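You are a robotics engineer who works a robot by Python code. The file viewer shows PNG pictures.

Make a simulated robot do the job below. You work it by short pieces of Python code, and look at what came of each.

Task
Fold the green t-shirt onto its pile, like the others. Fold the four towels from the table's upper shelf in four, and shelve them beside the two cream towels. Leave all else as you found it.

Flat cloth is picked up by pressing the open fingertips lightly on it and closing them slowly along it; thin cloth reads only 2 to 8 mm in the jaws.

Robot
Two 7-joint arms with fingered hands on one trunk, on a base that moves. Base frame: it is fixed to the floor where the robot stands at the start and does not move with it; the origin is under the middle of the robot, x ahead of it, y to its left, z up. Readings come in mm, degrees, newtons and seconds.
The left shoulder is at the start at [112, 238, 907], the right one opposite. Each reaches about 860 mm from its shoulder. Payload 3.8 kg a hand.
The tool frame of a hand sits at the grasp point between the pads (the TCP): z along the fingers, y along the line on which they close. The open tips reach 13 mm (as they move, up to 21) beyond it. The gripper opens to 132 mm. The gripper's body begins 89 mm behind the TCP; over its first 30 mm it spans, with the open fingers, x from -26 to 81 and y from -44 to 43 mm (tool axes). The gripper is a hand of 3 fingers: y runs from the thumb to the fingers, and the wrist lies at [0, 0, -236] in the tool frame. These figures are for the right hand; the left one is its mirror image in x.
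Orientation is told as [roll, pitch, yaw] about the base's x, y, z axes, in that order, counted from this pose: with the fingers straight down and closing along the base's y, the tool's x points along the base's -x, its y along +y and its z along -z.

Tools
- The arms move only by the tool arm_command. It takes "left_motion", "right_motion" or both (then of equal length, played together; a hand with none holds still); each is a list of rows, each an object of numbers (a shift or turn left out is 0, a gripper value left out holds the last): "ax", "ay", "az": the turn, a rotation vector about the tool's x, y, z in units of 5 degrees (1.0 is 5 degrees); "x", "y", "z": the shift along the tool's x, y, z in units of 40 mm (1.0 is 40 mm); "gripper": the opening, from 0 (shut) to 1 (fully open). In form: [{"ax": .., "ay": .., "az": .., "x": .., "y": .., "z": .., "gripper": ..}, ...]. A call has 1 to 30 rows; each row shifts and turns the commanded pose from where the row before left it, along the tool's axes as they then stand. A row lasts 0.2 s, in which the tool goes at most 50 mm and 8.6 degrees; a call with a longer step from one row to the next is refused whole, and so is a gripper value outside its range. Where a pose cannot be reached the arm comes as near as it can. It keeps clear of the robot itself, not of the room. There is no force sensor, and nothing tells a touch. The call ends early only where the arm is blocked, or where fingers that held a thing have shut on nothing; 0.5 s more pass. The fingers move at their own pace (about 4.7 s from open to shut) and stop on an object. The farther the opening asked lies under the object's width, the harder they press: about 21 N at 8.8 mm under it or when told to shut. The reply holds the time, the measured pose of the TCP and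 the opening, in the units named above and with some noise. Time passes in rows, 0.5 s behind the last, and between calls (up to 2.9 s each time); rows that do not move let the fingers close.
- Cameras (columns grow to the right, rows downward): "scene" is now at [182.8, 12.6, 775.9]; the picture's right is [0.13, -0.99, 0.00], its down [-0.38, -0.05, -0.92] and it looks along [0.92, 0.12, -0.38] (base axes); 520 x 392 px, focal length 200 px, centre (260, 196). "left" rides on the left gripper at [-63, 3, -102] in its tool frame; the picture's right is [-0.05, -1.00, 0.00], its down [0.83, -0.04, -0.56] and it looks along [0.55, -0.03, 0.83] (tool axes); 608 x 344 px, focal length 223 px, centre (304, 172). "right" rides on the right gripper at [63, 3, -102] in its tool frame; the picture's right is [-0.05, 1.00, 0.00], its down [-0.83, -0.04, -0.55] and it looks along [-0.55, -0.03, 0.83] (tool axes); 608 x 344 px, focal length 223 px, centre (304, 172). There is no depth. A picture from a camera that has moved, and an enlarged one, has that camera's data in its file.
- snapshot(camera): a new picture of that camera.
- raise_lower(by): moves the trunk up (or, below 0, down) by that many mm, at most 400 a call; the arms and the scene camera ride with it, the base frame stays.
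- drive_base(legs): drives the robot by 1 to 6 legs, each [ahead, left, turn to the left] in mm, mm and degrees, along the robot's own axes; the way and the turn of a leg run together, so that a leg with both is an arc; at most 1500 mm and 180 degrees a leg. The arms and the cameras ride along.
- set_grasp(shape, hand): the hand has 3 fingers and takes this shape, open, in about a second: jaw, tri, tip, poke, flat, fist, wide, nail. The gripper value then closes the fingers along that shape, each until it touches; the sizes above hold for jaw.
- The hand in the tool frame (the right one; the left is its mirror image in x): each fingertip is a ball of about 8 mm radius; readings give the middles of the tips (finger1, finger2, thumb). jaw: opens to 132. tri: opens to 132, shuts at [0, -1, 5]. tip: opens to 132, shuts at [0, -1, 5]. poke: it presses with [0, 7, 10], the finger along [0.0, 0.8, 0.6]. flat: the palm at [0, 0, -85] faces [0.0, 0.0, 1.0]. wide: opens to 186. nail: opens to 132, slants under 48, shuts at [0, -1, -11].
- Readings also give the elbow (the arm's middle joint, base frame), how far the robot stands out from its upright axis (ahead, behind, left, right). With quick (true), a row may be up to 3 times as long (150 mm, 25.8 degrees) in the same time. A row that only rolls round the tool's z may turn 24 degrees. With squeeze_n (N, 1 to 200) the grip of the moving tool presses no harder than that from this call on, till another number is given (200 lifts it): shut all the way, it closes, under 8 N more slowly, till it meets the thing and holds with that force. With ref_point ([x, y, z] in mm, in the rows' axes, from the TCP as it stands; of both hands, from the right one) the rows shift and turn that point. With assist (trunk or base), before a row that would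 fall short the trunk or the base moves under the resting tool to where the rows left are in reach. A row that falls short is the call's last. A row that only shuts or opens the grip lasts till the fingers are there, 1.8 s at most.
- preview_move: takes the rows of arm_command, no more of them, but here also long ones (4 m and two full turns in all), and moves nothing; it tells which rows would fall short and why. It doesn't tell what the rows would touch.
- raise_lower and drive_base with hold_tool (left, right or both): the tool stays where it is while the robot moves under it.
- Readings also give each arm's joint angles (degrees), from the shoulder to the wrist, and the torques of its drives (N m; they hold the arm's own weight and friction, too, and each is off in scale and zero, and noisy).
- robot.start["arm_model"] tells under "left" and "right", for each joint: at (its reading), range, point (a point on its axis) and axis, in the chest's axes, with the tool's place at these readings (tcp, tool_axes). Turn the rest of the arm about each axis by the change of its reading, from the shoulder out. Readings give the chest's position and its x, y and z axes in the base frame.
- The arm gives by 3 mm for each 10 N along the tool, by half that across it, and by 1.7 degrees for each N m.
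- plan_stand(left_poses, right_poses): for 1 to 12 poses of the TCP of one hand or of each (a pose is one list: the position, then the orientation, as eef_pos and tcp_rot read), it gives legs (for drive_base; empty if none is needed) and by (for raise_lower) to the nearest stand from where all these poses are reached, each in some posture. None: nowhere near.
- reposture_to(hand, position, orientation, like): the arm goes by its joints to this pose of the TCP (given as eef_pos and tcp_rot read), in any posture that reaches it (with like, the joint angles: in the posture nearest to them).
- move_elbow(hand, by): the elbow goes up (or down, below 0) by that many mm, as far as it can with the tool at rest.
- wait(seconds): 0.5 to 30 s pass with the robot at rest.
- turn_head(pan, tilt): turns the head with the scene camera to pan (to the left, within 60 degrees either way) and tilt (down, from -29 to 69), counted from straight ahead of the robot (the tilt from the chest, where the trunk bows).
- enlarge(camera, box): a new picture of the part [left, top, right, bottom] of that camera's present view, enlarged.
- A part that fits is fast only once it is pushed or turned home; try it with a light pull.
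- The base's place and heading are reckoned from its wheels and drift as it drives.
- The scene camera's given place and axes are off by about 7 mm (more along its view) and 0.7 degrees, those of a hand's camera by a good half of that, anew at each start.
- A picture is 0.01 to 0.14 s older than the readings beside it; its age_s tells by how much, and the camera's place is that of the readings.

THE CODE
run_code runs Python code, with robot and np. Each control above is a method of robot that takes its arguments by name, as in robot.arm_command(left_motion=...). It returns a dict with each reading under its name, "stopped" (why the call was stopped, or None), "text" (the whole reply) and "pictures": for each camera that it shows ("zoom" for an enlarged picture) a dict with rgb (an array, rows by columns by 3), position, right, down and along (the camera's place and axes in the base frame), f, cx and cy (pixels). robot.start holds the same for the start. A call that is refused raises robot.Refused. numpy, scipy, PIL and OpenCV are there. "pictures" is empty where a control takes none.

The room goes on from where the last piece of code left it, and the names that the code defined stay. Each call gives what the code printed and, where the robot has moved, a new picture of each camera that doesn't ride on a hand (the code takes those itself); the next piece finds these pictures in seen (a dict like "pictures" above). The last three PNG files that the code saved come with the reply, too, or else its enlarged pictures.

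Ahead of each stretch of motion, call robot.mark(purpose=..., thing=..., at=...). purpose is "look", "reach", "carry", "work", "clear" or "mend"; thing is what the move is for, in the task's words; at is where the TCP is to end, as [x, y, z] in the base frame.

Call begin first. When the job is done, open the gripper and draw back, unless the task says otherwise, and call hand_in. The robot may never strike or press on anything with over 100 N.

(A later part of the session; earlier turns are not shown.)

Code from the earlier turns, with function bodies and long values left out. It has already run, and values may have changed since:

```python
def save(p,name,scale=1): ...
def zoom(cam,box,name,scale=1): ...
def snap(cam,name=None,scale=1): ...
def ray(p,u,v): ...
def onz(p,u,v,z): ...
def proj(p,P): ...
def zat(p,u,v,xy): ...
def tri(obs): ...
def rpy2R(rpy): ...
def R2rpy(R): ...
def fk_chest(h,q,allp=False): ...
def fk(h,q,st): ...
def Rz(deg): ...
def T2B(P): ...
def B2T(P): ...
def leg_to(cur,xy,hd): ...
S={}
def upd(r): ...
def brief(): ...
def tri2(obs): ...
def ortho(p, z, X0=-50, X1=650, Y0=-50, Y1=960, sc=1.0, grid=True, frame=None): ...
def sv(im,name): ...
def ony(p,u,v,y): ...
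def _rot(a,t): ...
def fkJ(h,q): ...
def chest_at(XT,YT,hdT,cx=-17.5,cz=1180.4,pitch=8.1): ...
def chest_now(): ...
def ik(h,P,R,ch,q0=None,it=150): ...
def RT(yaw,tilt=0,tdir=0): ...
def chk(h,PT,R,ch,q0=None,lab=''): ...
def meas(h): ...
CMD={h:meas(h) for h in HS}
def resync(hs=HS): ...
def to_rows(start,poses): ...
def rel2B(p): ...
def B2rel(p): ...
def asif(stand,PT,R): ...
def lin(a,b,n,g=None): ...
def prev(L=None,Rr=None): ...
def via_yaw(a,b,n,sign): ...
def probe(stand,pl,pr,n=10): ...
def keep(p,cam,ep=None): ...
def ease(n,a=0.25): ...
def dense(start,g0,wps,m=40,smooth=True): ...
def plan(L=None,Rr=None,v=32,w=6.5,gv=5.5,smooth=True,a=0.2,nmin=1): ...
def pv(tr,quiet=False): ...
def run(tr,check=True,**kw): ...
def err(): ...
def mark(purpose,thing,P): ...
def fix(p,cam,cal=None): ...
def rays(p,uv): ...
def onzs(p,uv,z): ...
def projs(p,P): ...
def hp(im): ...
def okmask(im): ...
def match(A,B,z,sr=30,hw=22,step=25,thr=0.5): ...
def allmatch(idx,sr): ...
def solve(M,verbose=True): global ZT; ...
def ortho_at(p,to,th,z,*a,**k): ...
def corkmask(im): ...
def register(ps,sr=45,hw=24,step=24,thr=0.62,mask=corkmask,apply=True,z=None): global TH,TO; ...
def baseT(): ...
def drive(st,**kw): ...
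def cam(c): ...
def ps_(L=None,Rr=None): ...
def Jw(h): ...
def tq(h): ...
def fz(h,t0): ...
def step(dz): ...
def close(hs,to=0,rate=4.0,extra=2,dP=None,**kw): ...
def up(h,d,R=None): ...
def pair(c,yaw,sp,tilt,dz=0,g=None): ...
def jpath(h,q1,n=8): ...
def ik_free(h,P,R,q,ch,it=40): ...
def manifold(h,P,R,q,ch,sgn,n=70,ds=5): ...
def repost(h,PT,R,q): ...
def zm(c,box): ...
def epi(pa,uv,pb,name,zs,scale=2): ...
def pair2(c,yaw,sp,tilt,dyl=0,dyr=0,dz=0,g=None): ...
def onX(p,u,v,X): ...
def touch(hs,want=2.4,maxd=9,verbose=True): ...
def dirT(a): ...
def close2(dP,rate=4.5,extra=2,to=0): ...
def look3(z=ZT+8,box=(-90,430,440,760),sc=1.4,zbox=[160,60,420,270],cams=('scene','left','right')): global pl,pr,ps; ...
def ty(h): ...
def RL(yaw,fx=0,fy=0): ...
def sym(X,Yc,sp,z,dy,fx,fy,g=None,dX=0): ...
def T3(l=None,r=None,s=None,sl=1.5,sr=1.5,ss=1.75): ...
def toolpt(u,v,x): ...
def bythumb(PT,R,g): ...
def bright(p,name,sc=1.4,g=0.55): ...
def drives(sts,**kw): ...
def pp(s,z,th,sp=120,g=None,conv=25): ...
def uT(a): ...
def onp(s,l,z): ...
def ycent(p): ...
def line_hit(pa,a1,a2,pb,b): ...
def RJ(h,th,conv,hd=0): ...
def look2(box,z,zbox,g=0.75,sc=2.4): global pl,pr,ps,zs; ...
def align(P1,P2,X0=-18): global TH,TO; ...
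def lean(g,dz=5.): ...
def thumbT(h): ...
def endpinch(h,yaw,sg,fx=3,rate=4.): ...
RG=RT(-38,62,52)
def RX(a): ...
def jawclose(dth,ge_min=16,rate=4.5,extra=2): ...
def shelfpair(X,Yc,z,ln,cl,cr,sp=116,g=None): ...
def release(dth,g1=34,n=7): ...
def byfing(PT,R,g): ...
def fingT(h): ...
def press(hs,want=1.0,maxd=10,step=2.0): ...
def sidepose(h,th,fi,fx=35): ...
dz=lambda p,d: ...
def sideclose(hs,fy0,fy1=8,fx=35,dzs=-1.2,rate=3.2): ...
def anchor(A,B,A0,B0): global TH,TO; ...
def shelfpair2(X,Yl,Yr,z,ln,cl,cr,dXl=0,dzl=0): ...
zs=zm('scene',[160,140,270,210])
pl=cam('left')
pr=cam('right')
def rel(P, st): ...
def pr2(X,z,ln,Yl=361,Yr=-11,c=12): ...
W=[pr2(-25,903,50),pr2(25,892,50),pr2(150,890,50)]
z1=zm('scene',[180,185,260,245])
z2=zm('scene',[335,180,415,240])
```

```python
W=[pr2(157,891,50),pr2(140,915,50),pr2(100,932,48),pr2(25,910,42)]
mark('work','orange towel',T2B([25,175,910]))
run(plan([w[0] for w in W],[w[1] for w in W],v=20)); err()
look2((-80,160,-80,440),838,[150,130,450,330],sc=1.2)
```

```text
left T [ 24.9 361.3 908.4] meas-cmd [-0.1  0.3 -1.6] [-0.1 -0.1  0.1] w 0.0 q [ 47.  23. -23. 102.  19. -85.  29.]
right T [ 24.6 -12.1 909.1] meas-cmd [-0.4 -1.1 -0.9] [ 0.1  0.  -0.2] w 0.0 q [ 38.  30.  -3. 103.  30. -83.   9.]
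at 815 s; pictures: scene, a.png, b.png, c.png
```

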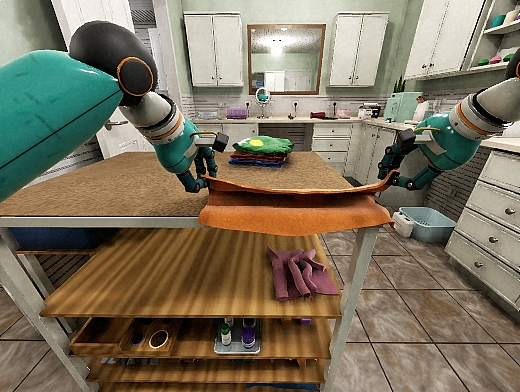

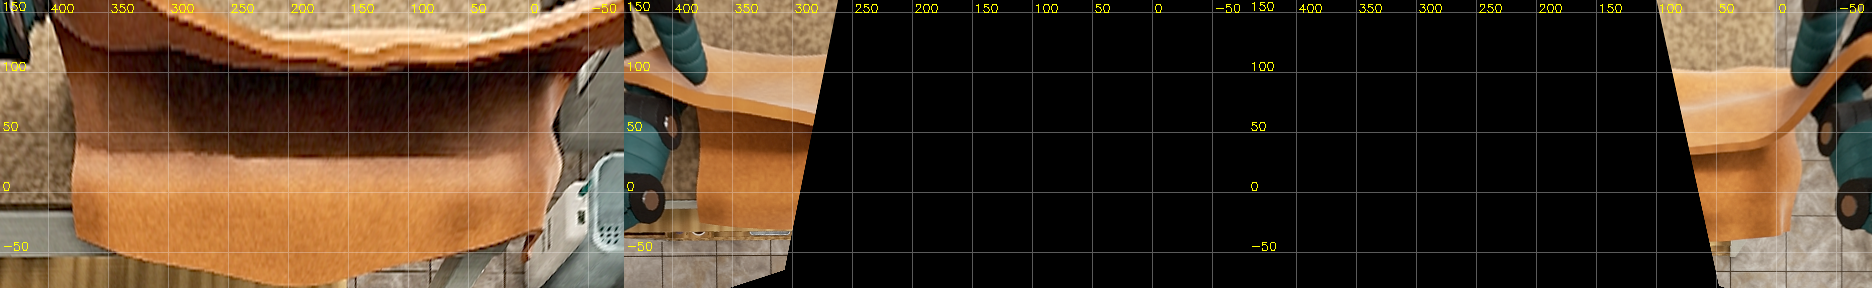

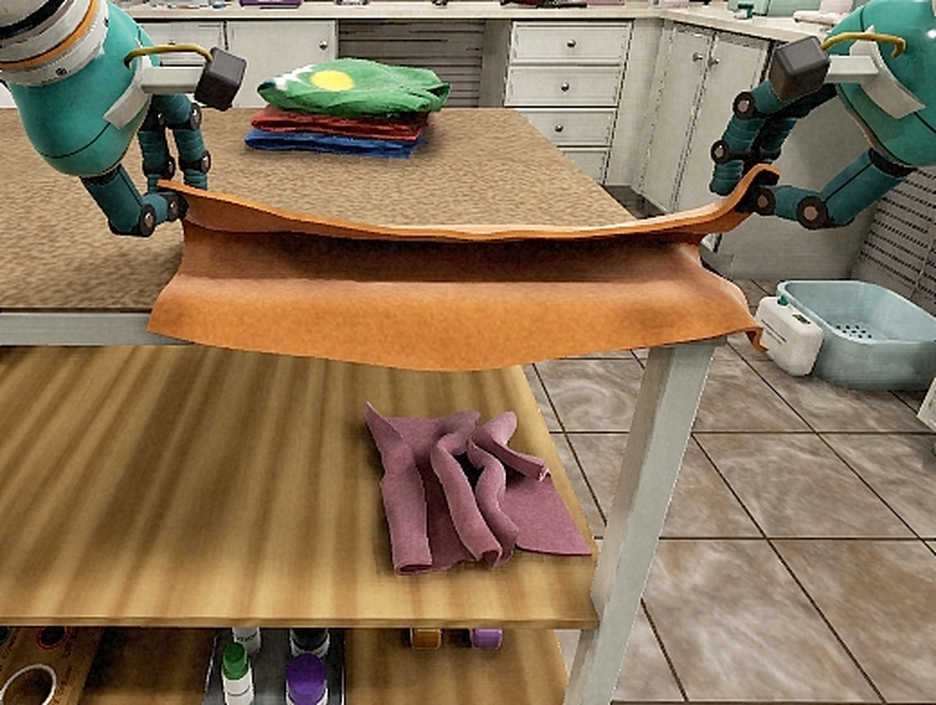

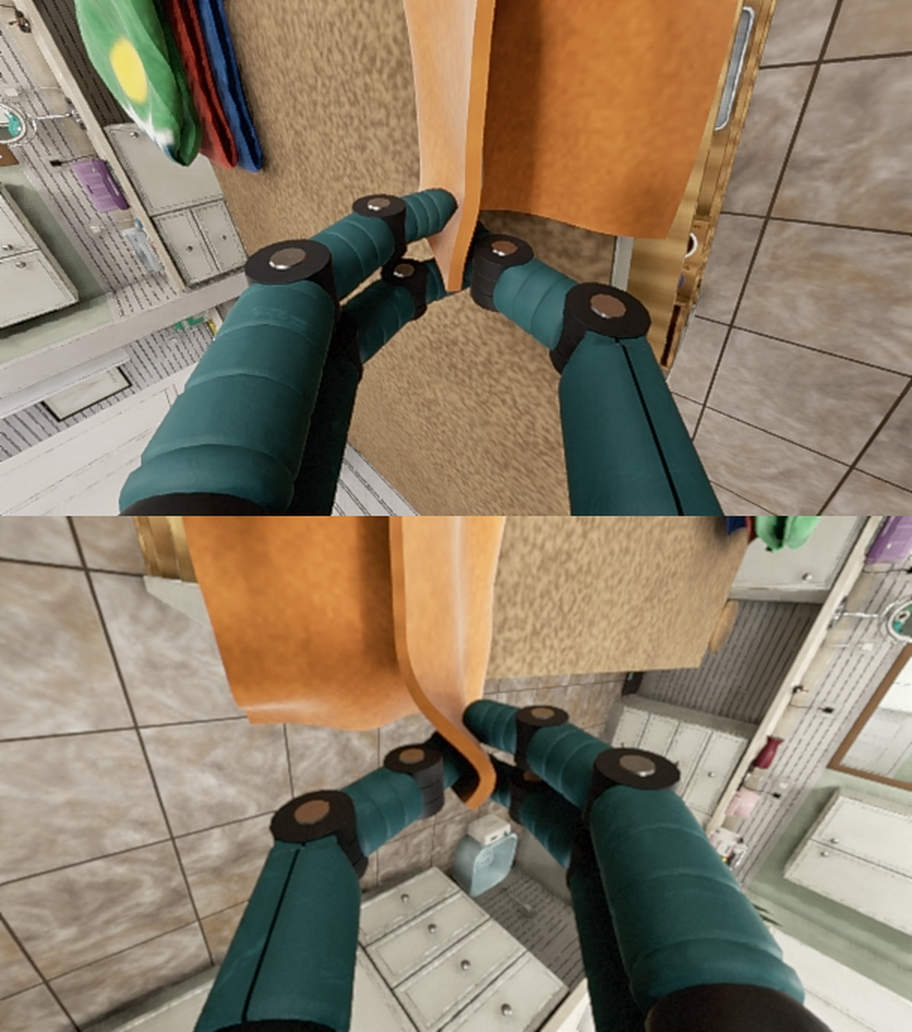

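```python
print('L low',tri2([(zs,147/1.8,329/1.8),(pl,668/1.5,238/1.5)]))
print('R low',tri2([(zs,766/1.8,351/1.8),(pr,249/1.5,(722-516)/1.5)]))
print('L held',tri2([(zs,157/1.8,183/1.8),(pl,454/1.5,290/1.5)]))
print('R held',tri2([(zs,779/1.8,172/1.8),(pr,474/1.5,(806-516)/1.5)]))
print('L low onz',[np.round(B2T(onz(pl,668/1.5,238/1.5,z))) for z in (842,836,830)])
print('R low onz',[np.round(B2T(onz(pr,249/1.5,(722-516)/1.5,z))) for z in (836,826,816)])
print('front',np.round(B2T(onz(pl,614/1.5,260/1.5,840))))
print('R side',[np.round(B2T(onz(pr,u/1.5,(v-516)/1.5,832))) for u,v in[(300,723),(350,730),(410,715)]])
print(S['left_fingertips'],S['left_eef_pos'])
zl=zm('left',[250,100,370,220]); save(zl,'a.png',1.5)
```

```text
L low (array([-24.72, 380.04, 831.44]), [array([0.5, 0.1]), array([-0.1,  0.9])])
R low (array([-30.44, -17.55, 820.54]), [array([-2.2, -0.3]), array([-1.4,  2.8])])
L held (array([ 20.6 , 376.47, 915.75]), [array([-0.2, -0.2]), array([ 0.2, -0.6])])
R held (array([  6.93, -17.63, 929.12]), [array([-2.2, -0.2]), array([-1.9,  3.9])])
L low onz [array([-26., 375., 842.]), array([-25., 378., 836.]), array([-24., 380., 830.])]
R low onz [array([-32., -11., 836.]), array([-30., -14., 826.]), array([-28., -17., 816.])]
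front [ -7. 391. 840.]
R side [array([-11., -15., 832.]), array([ 13., -22., 832.]), array([ 51., -18., 832.])]
[[-12.1, 6.6, 5.6], [11.3, -3.1, 2.2], [0.5, -5.2, 3.5]] [920.9, 444.7, 908.4]
at 815 s; pictures: a.png
```

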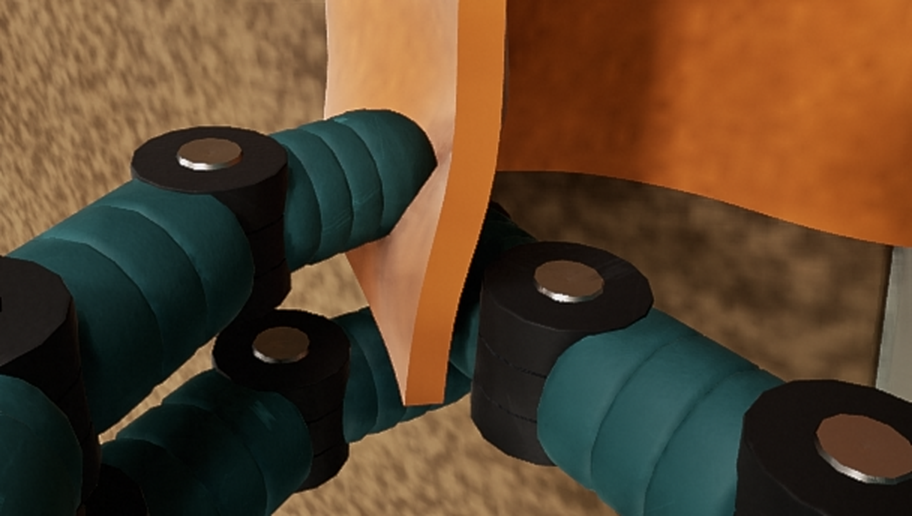

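```python
L=[(T2B([-3,363,890]),RJ('left',41,12),None),(T2B([-22,364,861]),RJ('left',40,12),None)]
Rr=[(T2B([0,-9,890]),RJ('right',42,12),None),(T2B([-16,-7,860]),RJ('right',42,12),None)]
mark('work','orange towel',T2B([-19,178,861]))
run(plan(L,Rr,v=13)); err()
look2((-80,160,-80,440),842,[150,130,450,330],sc=1.2)
```

```text
left T [-22.5 364.5 860.2] meas-cmd [-0.5  0.5 -0.8] [ 0.2 -0.1  0.2] w 0.0 q [ 39.  24. -26. 108.  16. -85.  31.]
right T [-15.9  -8.  859.6] meas-cmd [ 0.1 -1.  -0.4] [ 0.1  0.  -0.2] w 0.0 q [ 28.  28.  -4. 109.  26. -79.   9.]
at 817 s; pictures: scene, a.png, b.png, c.png
```

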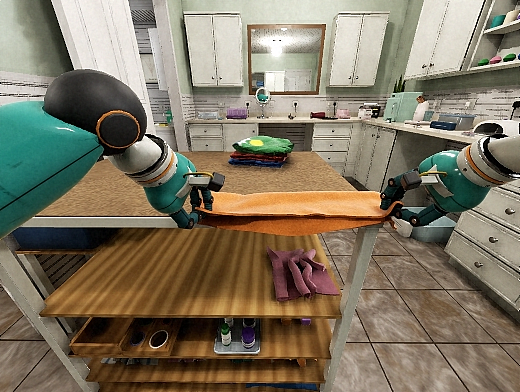

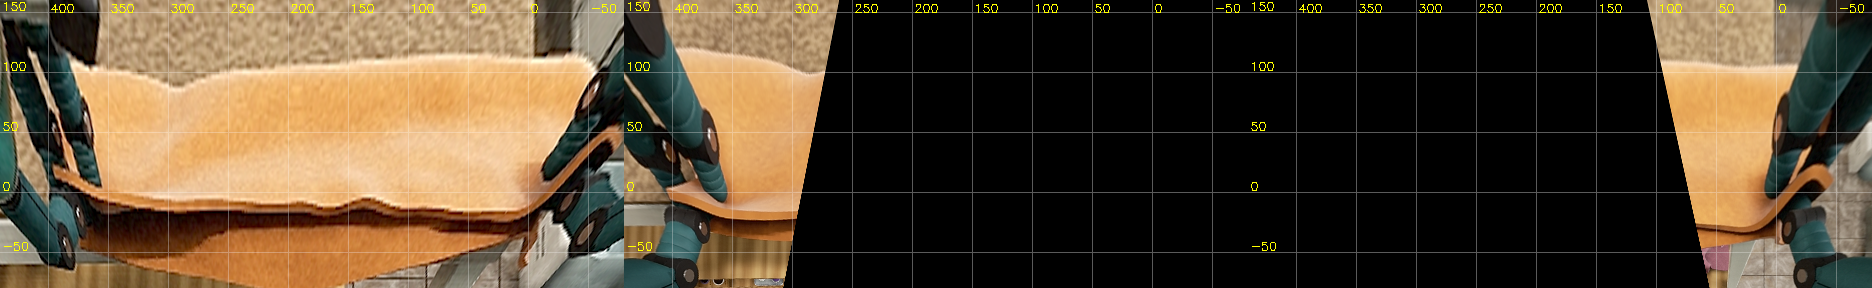

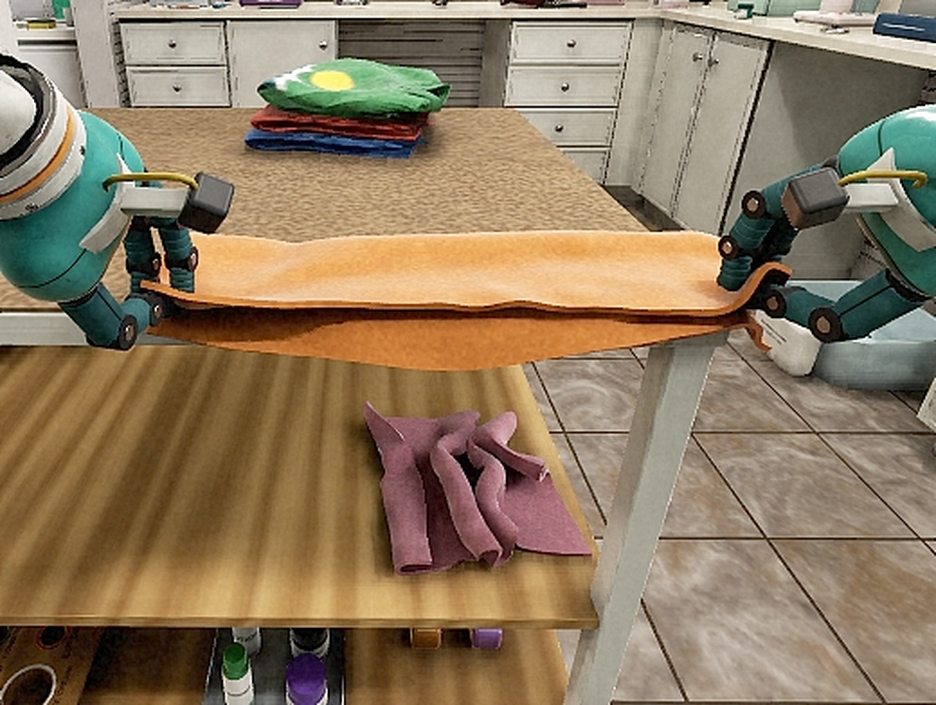

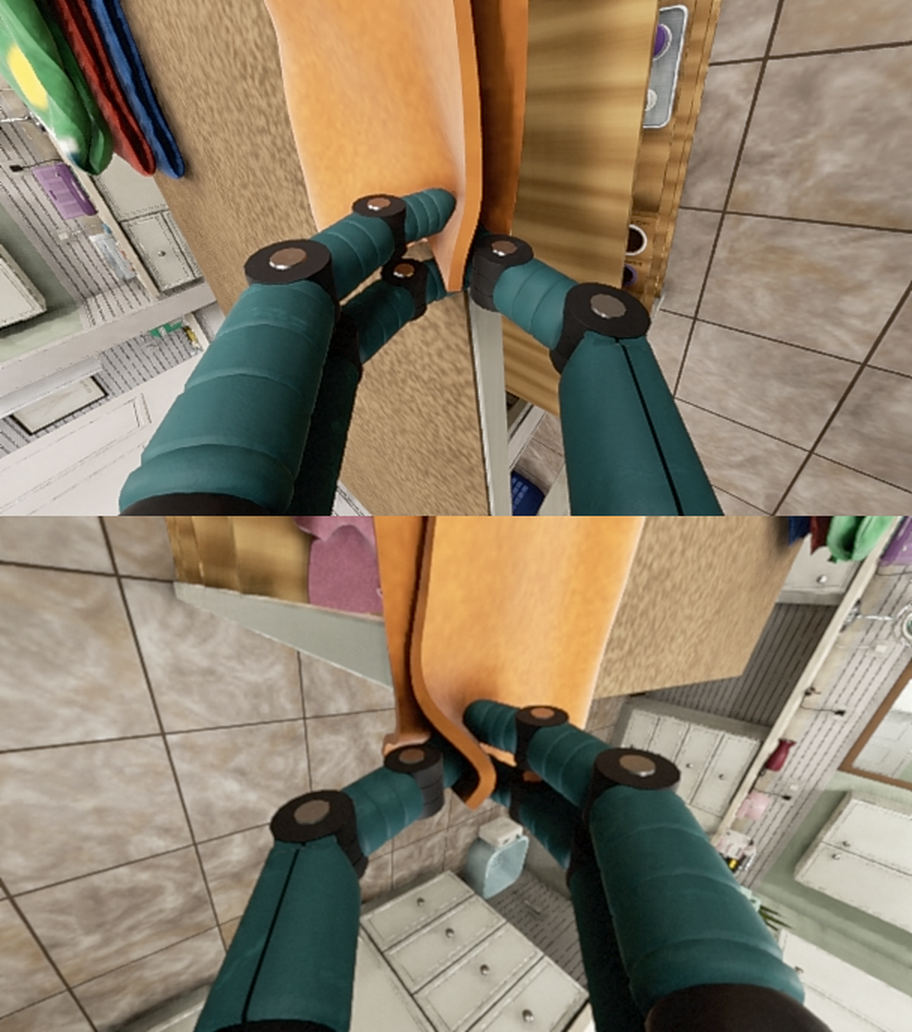

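```python
mark('clear','orange towel',T2B([-120,495,915]))
release({'left':[-4,0,-2],'right':[-4,0,-2]},g1=24,n=5)
tl=thumbT('left'); tr_=thumbT('right'); print(tl,tr_)
RLh=CMD['left'][1]; RRh=CMD['right'][1]
L=[bythumb(tl+[-14,14,-1],RLh,30),bythumb(tl+[-35,42,5],RLh,36),(T2B([-85,455,895]),RJ('left',50,18),50),(T2B([-120,495,915]),RJ('left',55,22),58)]
Rr=[bythumb(tr_+[-14,-14,-1],RRh,30),bythumb(tr_+[-26,-42,3],RRh,38),bythumb([-22,-66,852],RT(-55,52,35),50),bythumb([8,-64,848],RT(-33,60,57),60)]
run(plan(L,Rr,v=20)); err()
look2((-80,160,-80,440),846,[150,130,450,330],sc=1.2)
```

```text
[-30.23 364.9  850.15] [-23.92  -7.83 849.01]
left T [-120.9  495.   913.6] meas-cmd [-0.9 -0.  -1.4] [0.3 0.1 0.1] w 57.8 q [  8.  46.  -4. 135.  36. -62.  18.]
right T [ 17.2 -51.1 884.4] meas-cmd [ 0.5 -0.5  0.6] [ 0.3 -0.1 -0.1] w 58.5 q [ 36.  39.   7.  71.  87. -74. -65.]
at 821 s; pictures: scene, a.png, b.png, c.png
```

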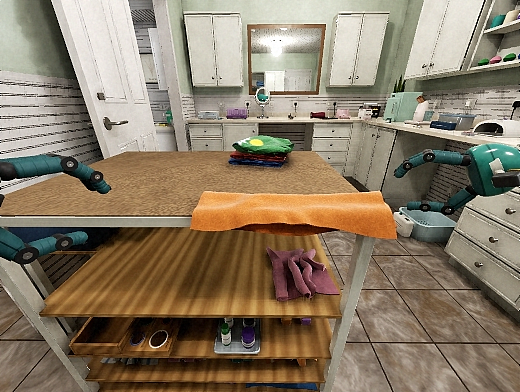

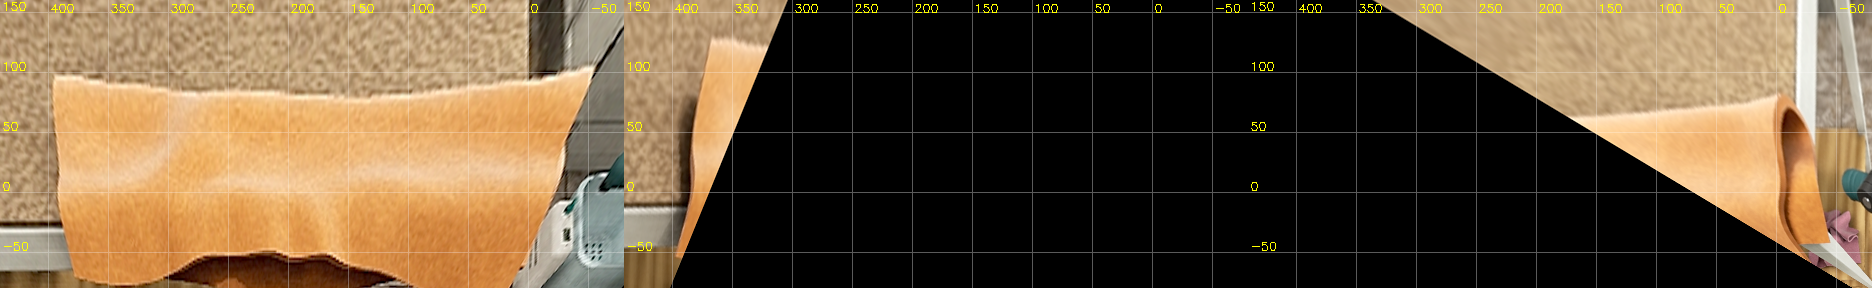

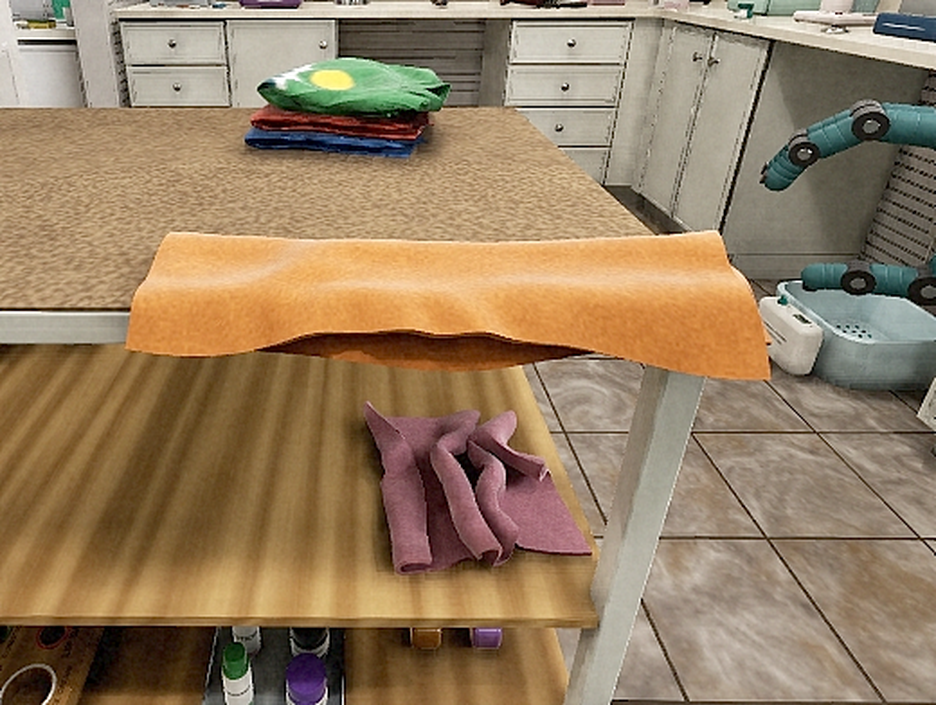

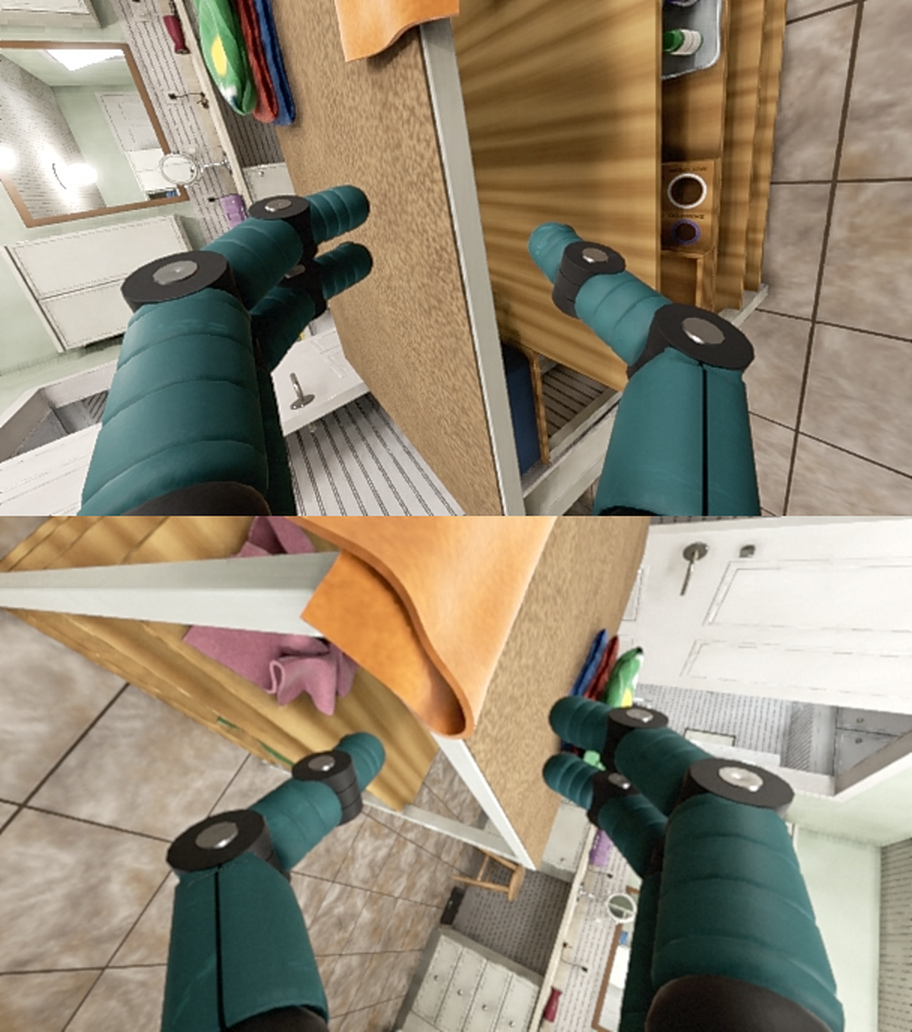

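```python
z1=zm('scene',[175,180,255,240]); z2=zm('scene',[340,180,420,240]); z3=zm('right',[160,0,380,165]); z4=zm('left',[200,0,340,70])
sv(np.hstack([z1['rgb'],z2['rgb']]).astype('uint8'),'a.png'); save(z3,'b.png',1.6); save(z4,'c.png',1.4)
print(z3['rgb'].shape,z2['rgb'].shape)
```

```text
(344, 608, 3) (392, 520, 3)
at 821 s; pictures: a.png, b.png, c.png
```

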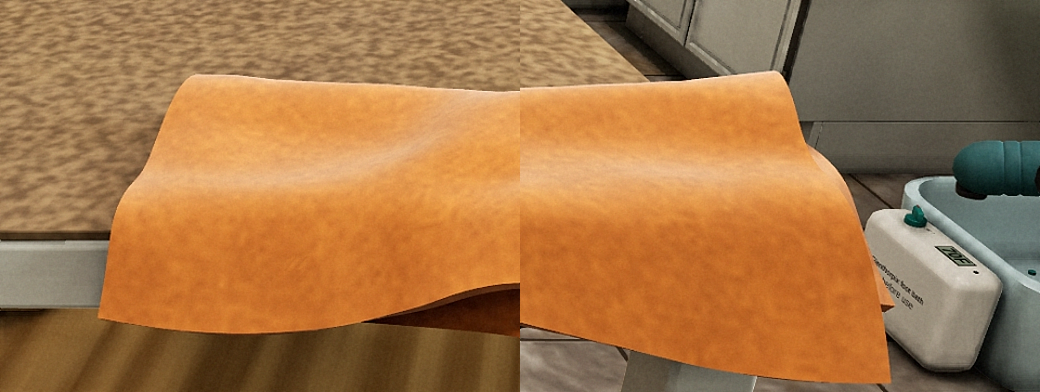

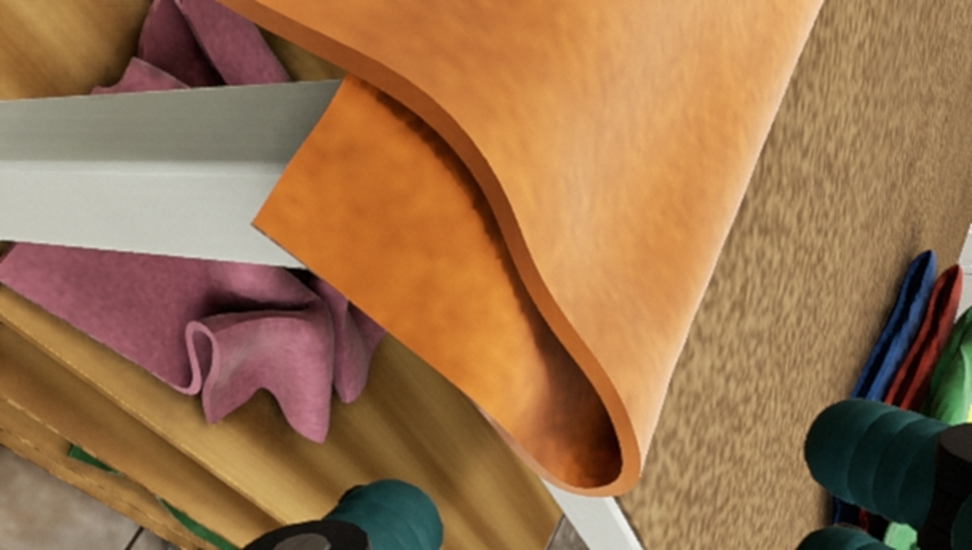

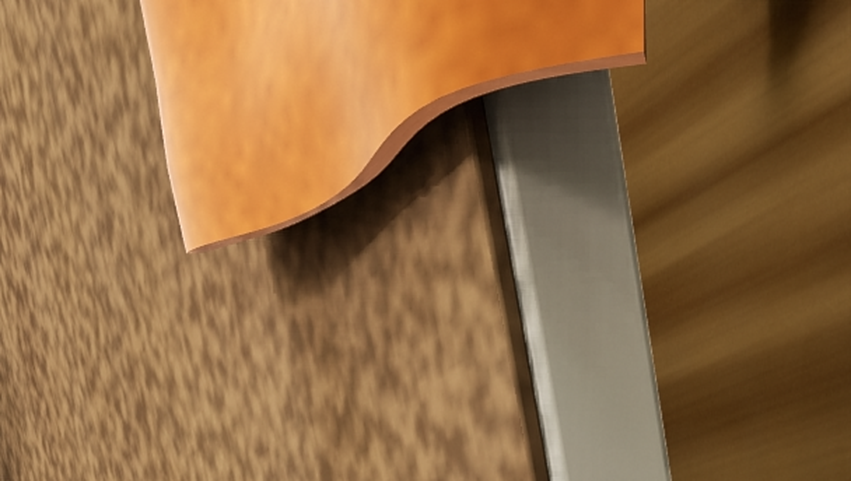

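```python
print('R low corner',tri2([(z2,894-520,306),(z3,252/1.6,223/1.6)]))
print('R fold top',tri2([(z2,781-520,72),(z3,638/1.6,478/1.6)]))
print('R top corner ray',[np.round(B2T(onz(z2,891-520,383,z))) for z in (830,820,810)])
print('L top corner',tri2([(z1,99,318),(z4,646/1.4,60/1.4)]))
print('L fold top',tri2([(z1,191,75),(z4,187/1.4,250/1.4)]))
print('lower side edge',[np.round(B2T(onz(z3,u/1.6,v/1.6,z))) for u,v,z in[(300,265,826),(380,330,832),(470,400,838),(545,475,845)]])
print('upper side edge',[np.round(B2T(onz(z3,u/1.6,v/1.6,z))) for u,v,z in[(230,10,825),(350,65,840),(450,140,850),(520,265,856),(590,375,862),(632,460,864)]])
print('table edge',[np.round(B2T(onz(pr,u/1.5,(v-516)/1.5,840))) for u,v in[(465,740),(530,860)]])
```

```text
R low corner (array([-26.04, -28.74, 819.6 ]), [array([5.3, 7. ]), array([10.2,  2.8])])
R fold top (array([ 50.03, -21.48, 865.88]), [array([0.8, 8.4]), array([7.7, 2.7])])
R top corner ray [array([-76.,   8., 830.]), array([-63.,  -3., 820.]), array([-49., -15., 810.])]
L top corner (array([-36.97, 390.28, 828.17]), [array([  2.2, -12.9]), array([19.1, -1.6])])
L fold top (array([ 64.35, 385.01, 864.79]), [array([ -1.3, -11.4]), array([15.3, -3.5])])
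lower side edge [array([-22., -32., 826.]), array([ -7., -32., 832.]), array([ 16., -29., 838.]), array([ 41., -30., 845.])]
upper side edge [array([-50., -13., 825.]), array([-41., -12., 840.]), array([-28., -11., 850.]), array([ -8., -16., 856.]), array([ 16., -19., 862.]), array([ 41., -22., 864.])]
table edge [array([ 87.,  -9., 840.]), array([423., -18., 840.])]
at 821 s; pictures: none, as the robot has not moved
```

```python
Rr=[bythumb([2,-52,820],RG,60),bythumb([13,-20,813],RG,60),bythumb([16,-13,825],RG,58)]
mark('reach','orange towel',Rr[-1][0])
run(plan(None,Rr,v=12)); err()
pr=cam('right'); z2=zm('scene',[320,160,440,250])
bright(pr,'b.png',1.6,0.8); bright(z2,'a.png',1.6,0.8)
```

```text
left T [-120.5  494.9  913.4] meas-cmd [-0.5 -0.1 -1.6] [0.3 0.1 0.2] w 57.8 q [  8.  46.  -4. 135.  36. -62.  18.]
right T [ 24.7  -1.8 860.6] meas-cmd [ 0.2 -0.3  0.2] [ 0.1  0.1 -0.2] w 58.1 q [ 34.  33.   4.  76.  82. -66. -60.]
at 823 s; pictures: scene, b.png, a.png
```

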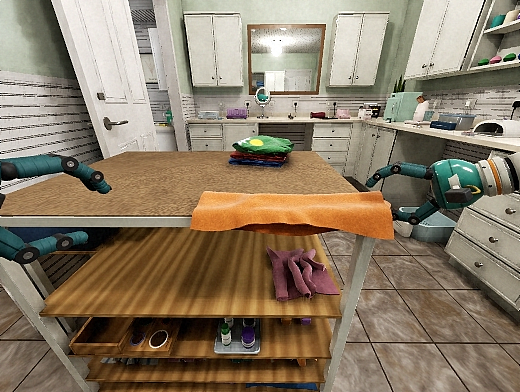

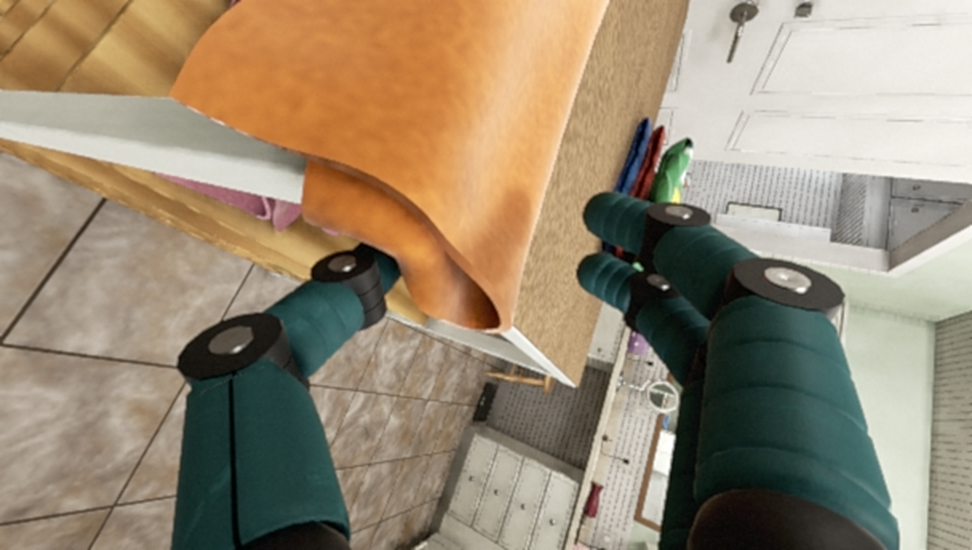

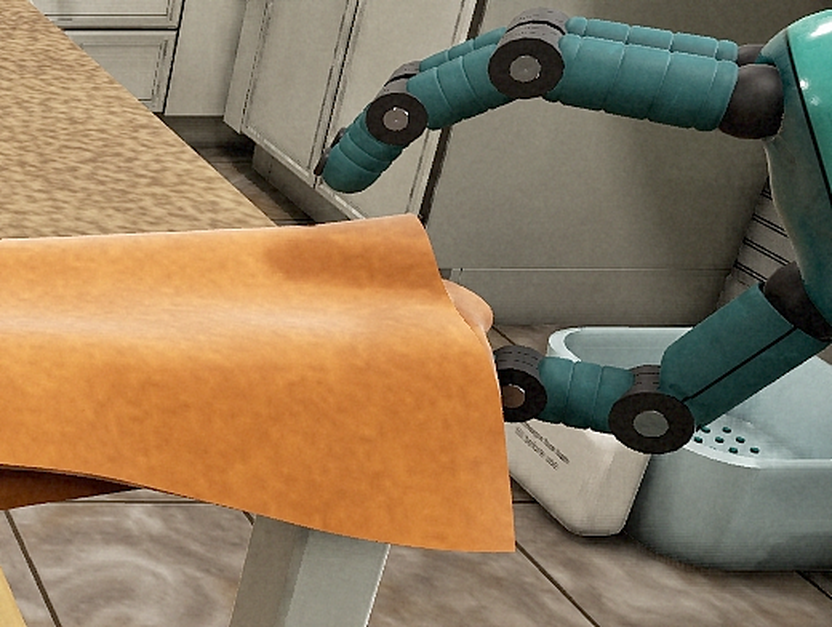

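```python
jawclose({'right':[0,0,4]},ge_min=6); err(); print(S['right_fingertips'])
pr=cam('right'); z2=zm('scene',[320,160,440,250])
bright(pr,'b.png',1.6,0.8); bright(z2,'a.png',1.6,0.8)
```

```text
left T [-120.5  495.   913.3] meas-cmd [-0.5 -0.  -1.7] [0.3 0.1 0.2] w 57.8 q [  8.  46.  -4. 135.  36. -62.  18.]
right T [ 17.5 -12.2 841.8] meas-cmd [ 0.3 -0.9  0.3] [-0.   0.  -0.2] w 9.5 q [ 32.  32.   5.  75.  83. -66. -64.]
[[12.6, 12.0, 4.5], [-11.9, 11.2, 3.5], [-0.5, -9.2, 1.8]]
at 827 s; pictures: scene, b.png, a.png
```

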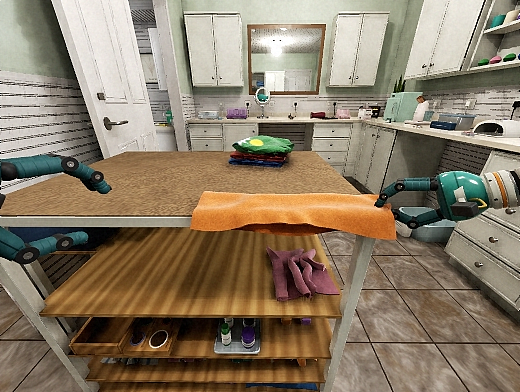

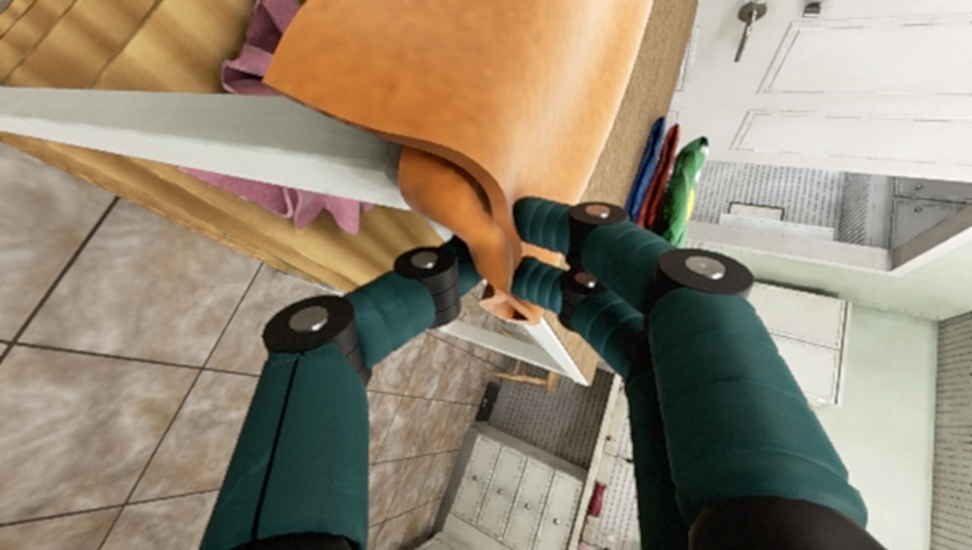

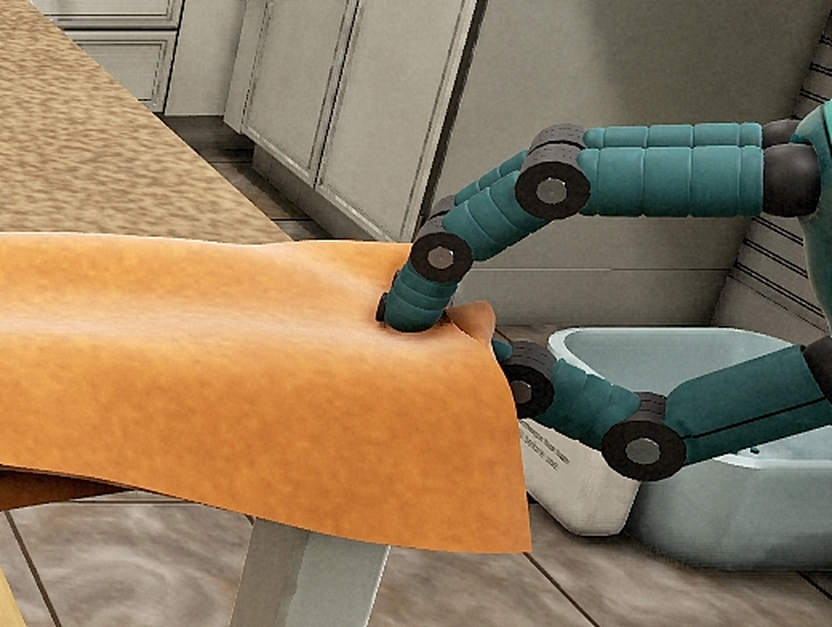

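```python
Rr=[(T2B([19,12,895]),RX(-15)@RG,None),(T2B([22,85,965]),RX(-40)@RG,None),(T2B([26,200,990]),RX(-62)@RG,None),(T2B([28,290,952]),RX(-68)@RG,None),(T2B([28,345,922]),RX(-68)@RG,None)]
mark('work','orange towel',Rr[-1][0])
run(plan(None,Rr,v=22)); err()
look2((-80,160,120,440),855,[150,130,350,280],sc=1.8)
```

```text
left T [-120.4  495.   913.5] meas-cmd [-0.4 -0.  -1.5] [0.3 0.1 0.2] w 57.8 q [  8.  46.  -4. 135.  36. -62.  18.]
right T [ 28.5 344.8 921.7] meas-cmd [ 0.5 -0.2 -0.3] [-0.   0.1 -0.1] w 4.4 q [ 86.  -2. -50.  52.  25. -92. -14.]
at 832 s; pictures: scene, a.png, b.png, c.png
```

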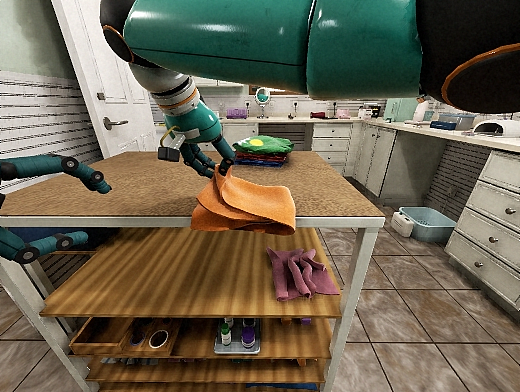

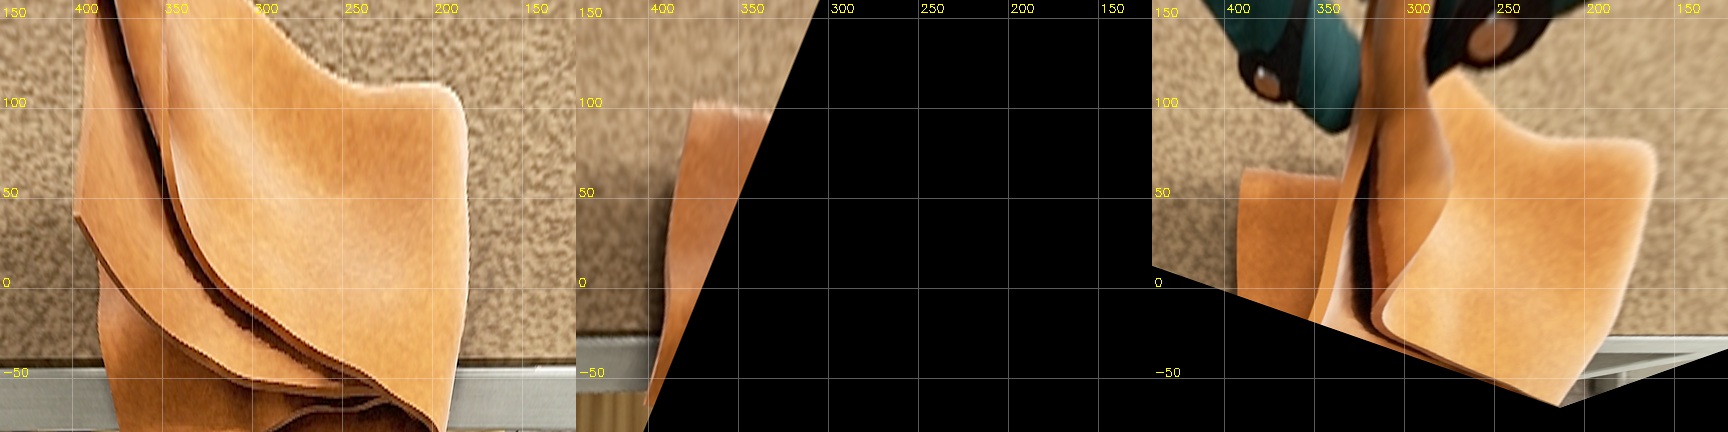

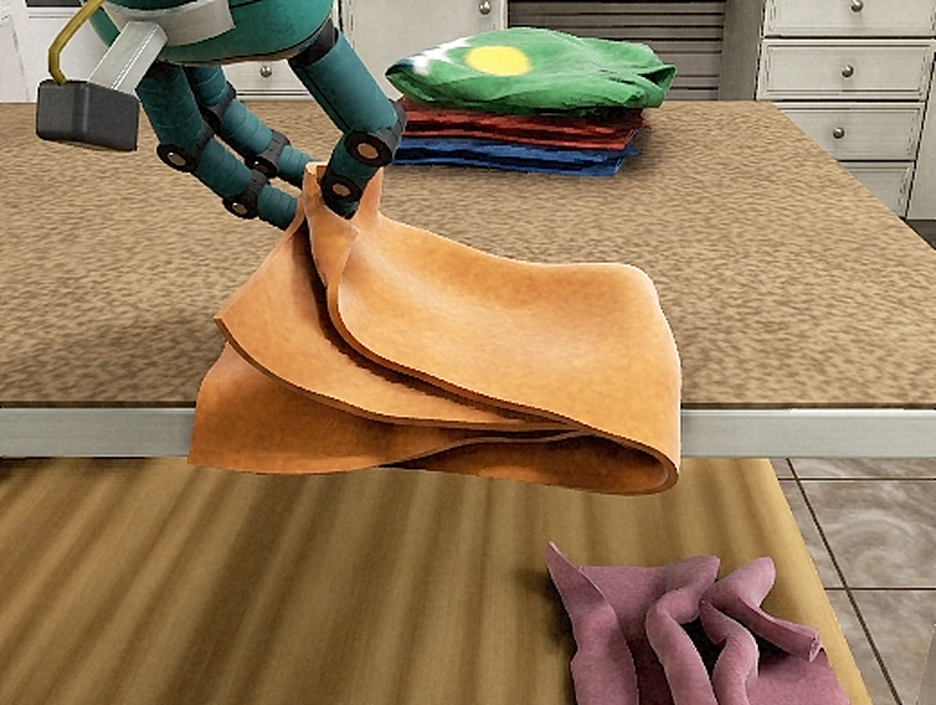

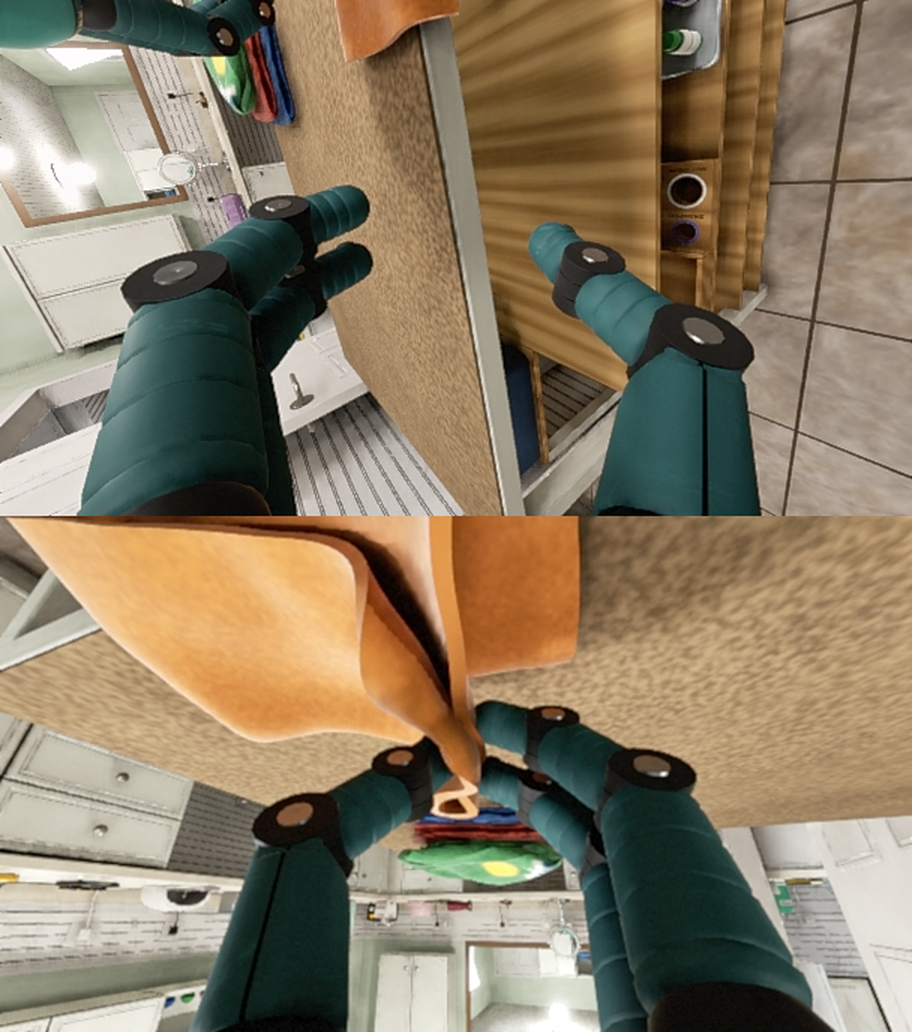

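```python
Rr=[(T2B([28,360,903]),RX(-70)@RG,None),(T2B([28,370,884]),RX(-72)@RG,None)]
run(plan(None,Rr,v=12)); err()
look2((-80,160,120,440),858,[150,130,350,280],sc=1.8)
```

```text
left T [-120.4  494.8  913.5] meas-cmd [-0.4 -0.2 -1.5] [0.3 0.1 0.2] w 57.8 q [  8.  46.  -4. 135.  36. -62.  18.]
right T [ 28.8 369.4 884.1] meas-cmd [ 0.8 -0.6  0.1] [ 0.4  0.1 -0. ] w 4.4 q [ 90. -12. -52.  32.  23. -83. -16.]
at 833 s; pictures: scene, a.png, b.png, c.png
```

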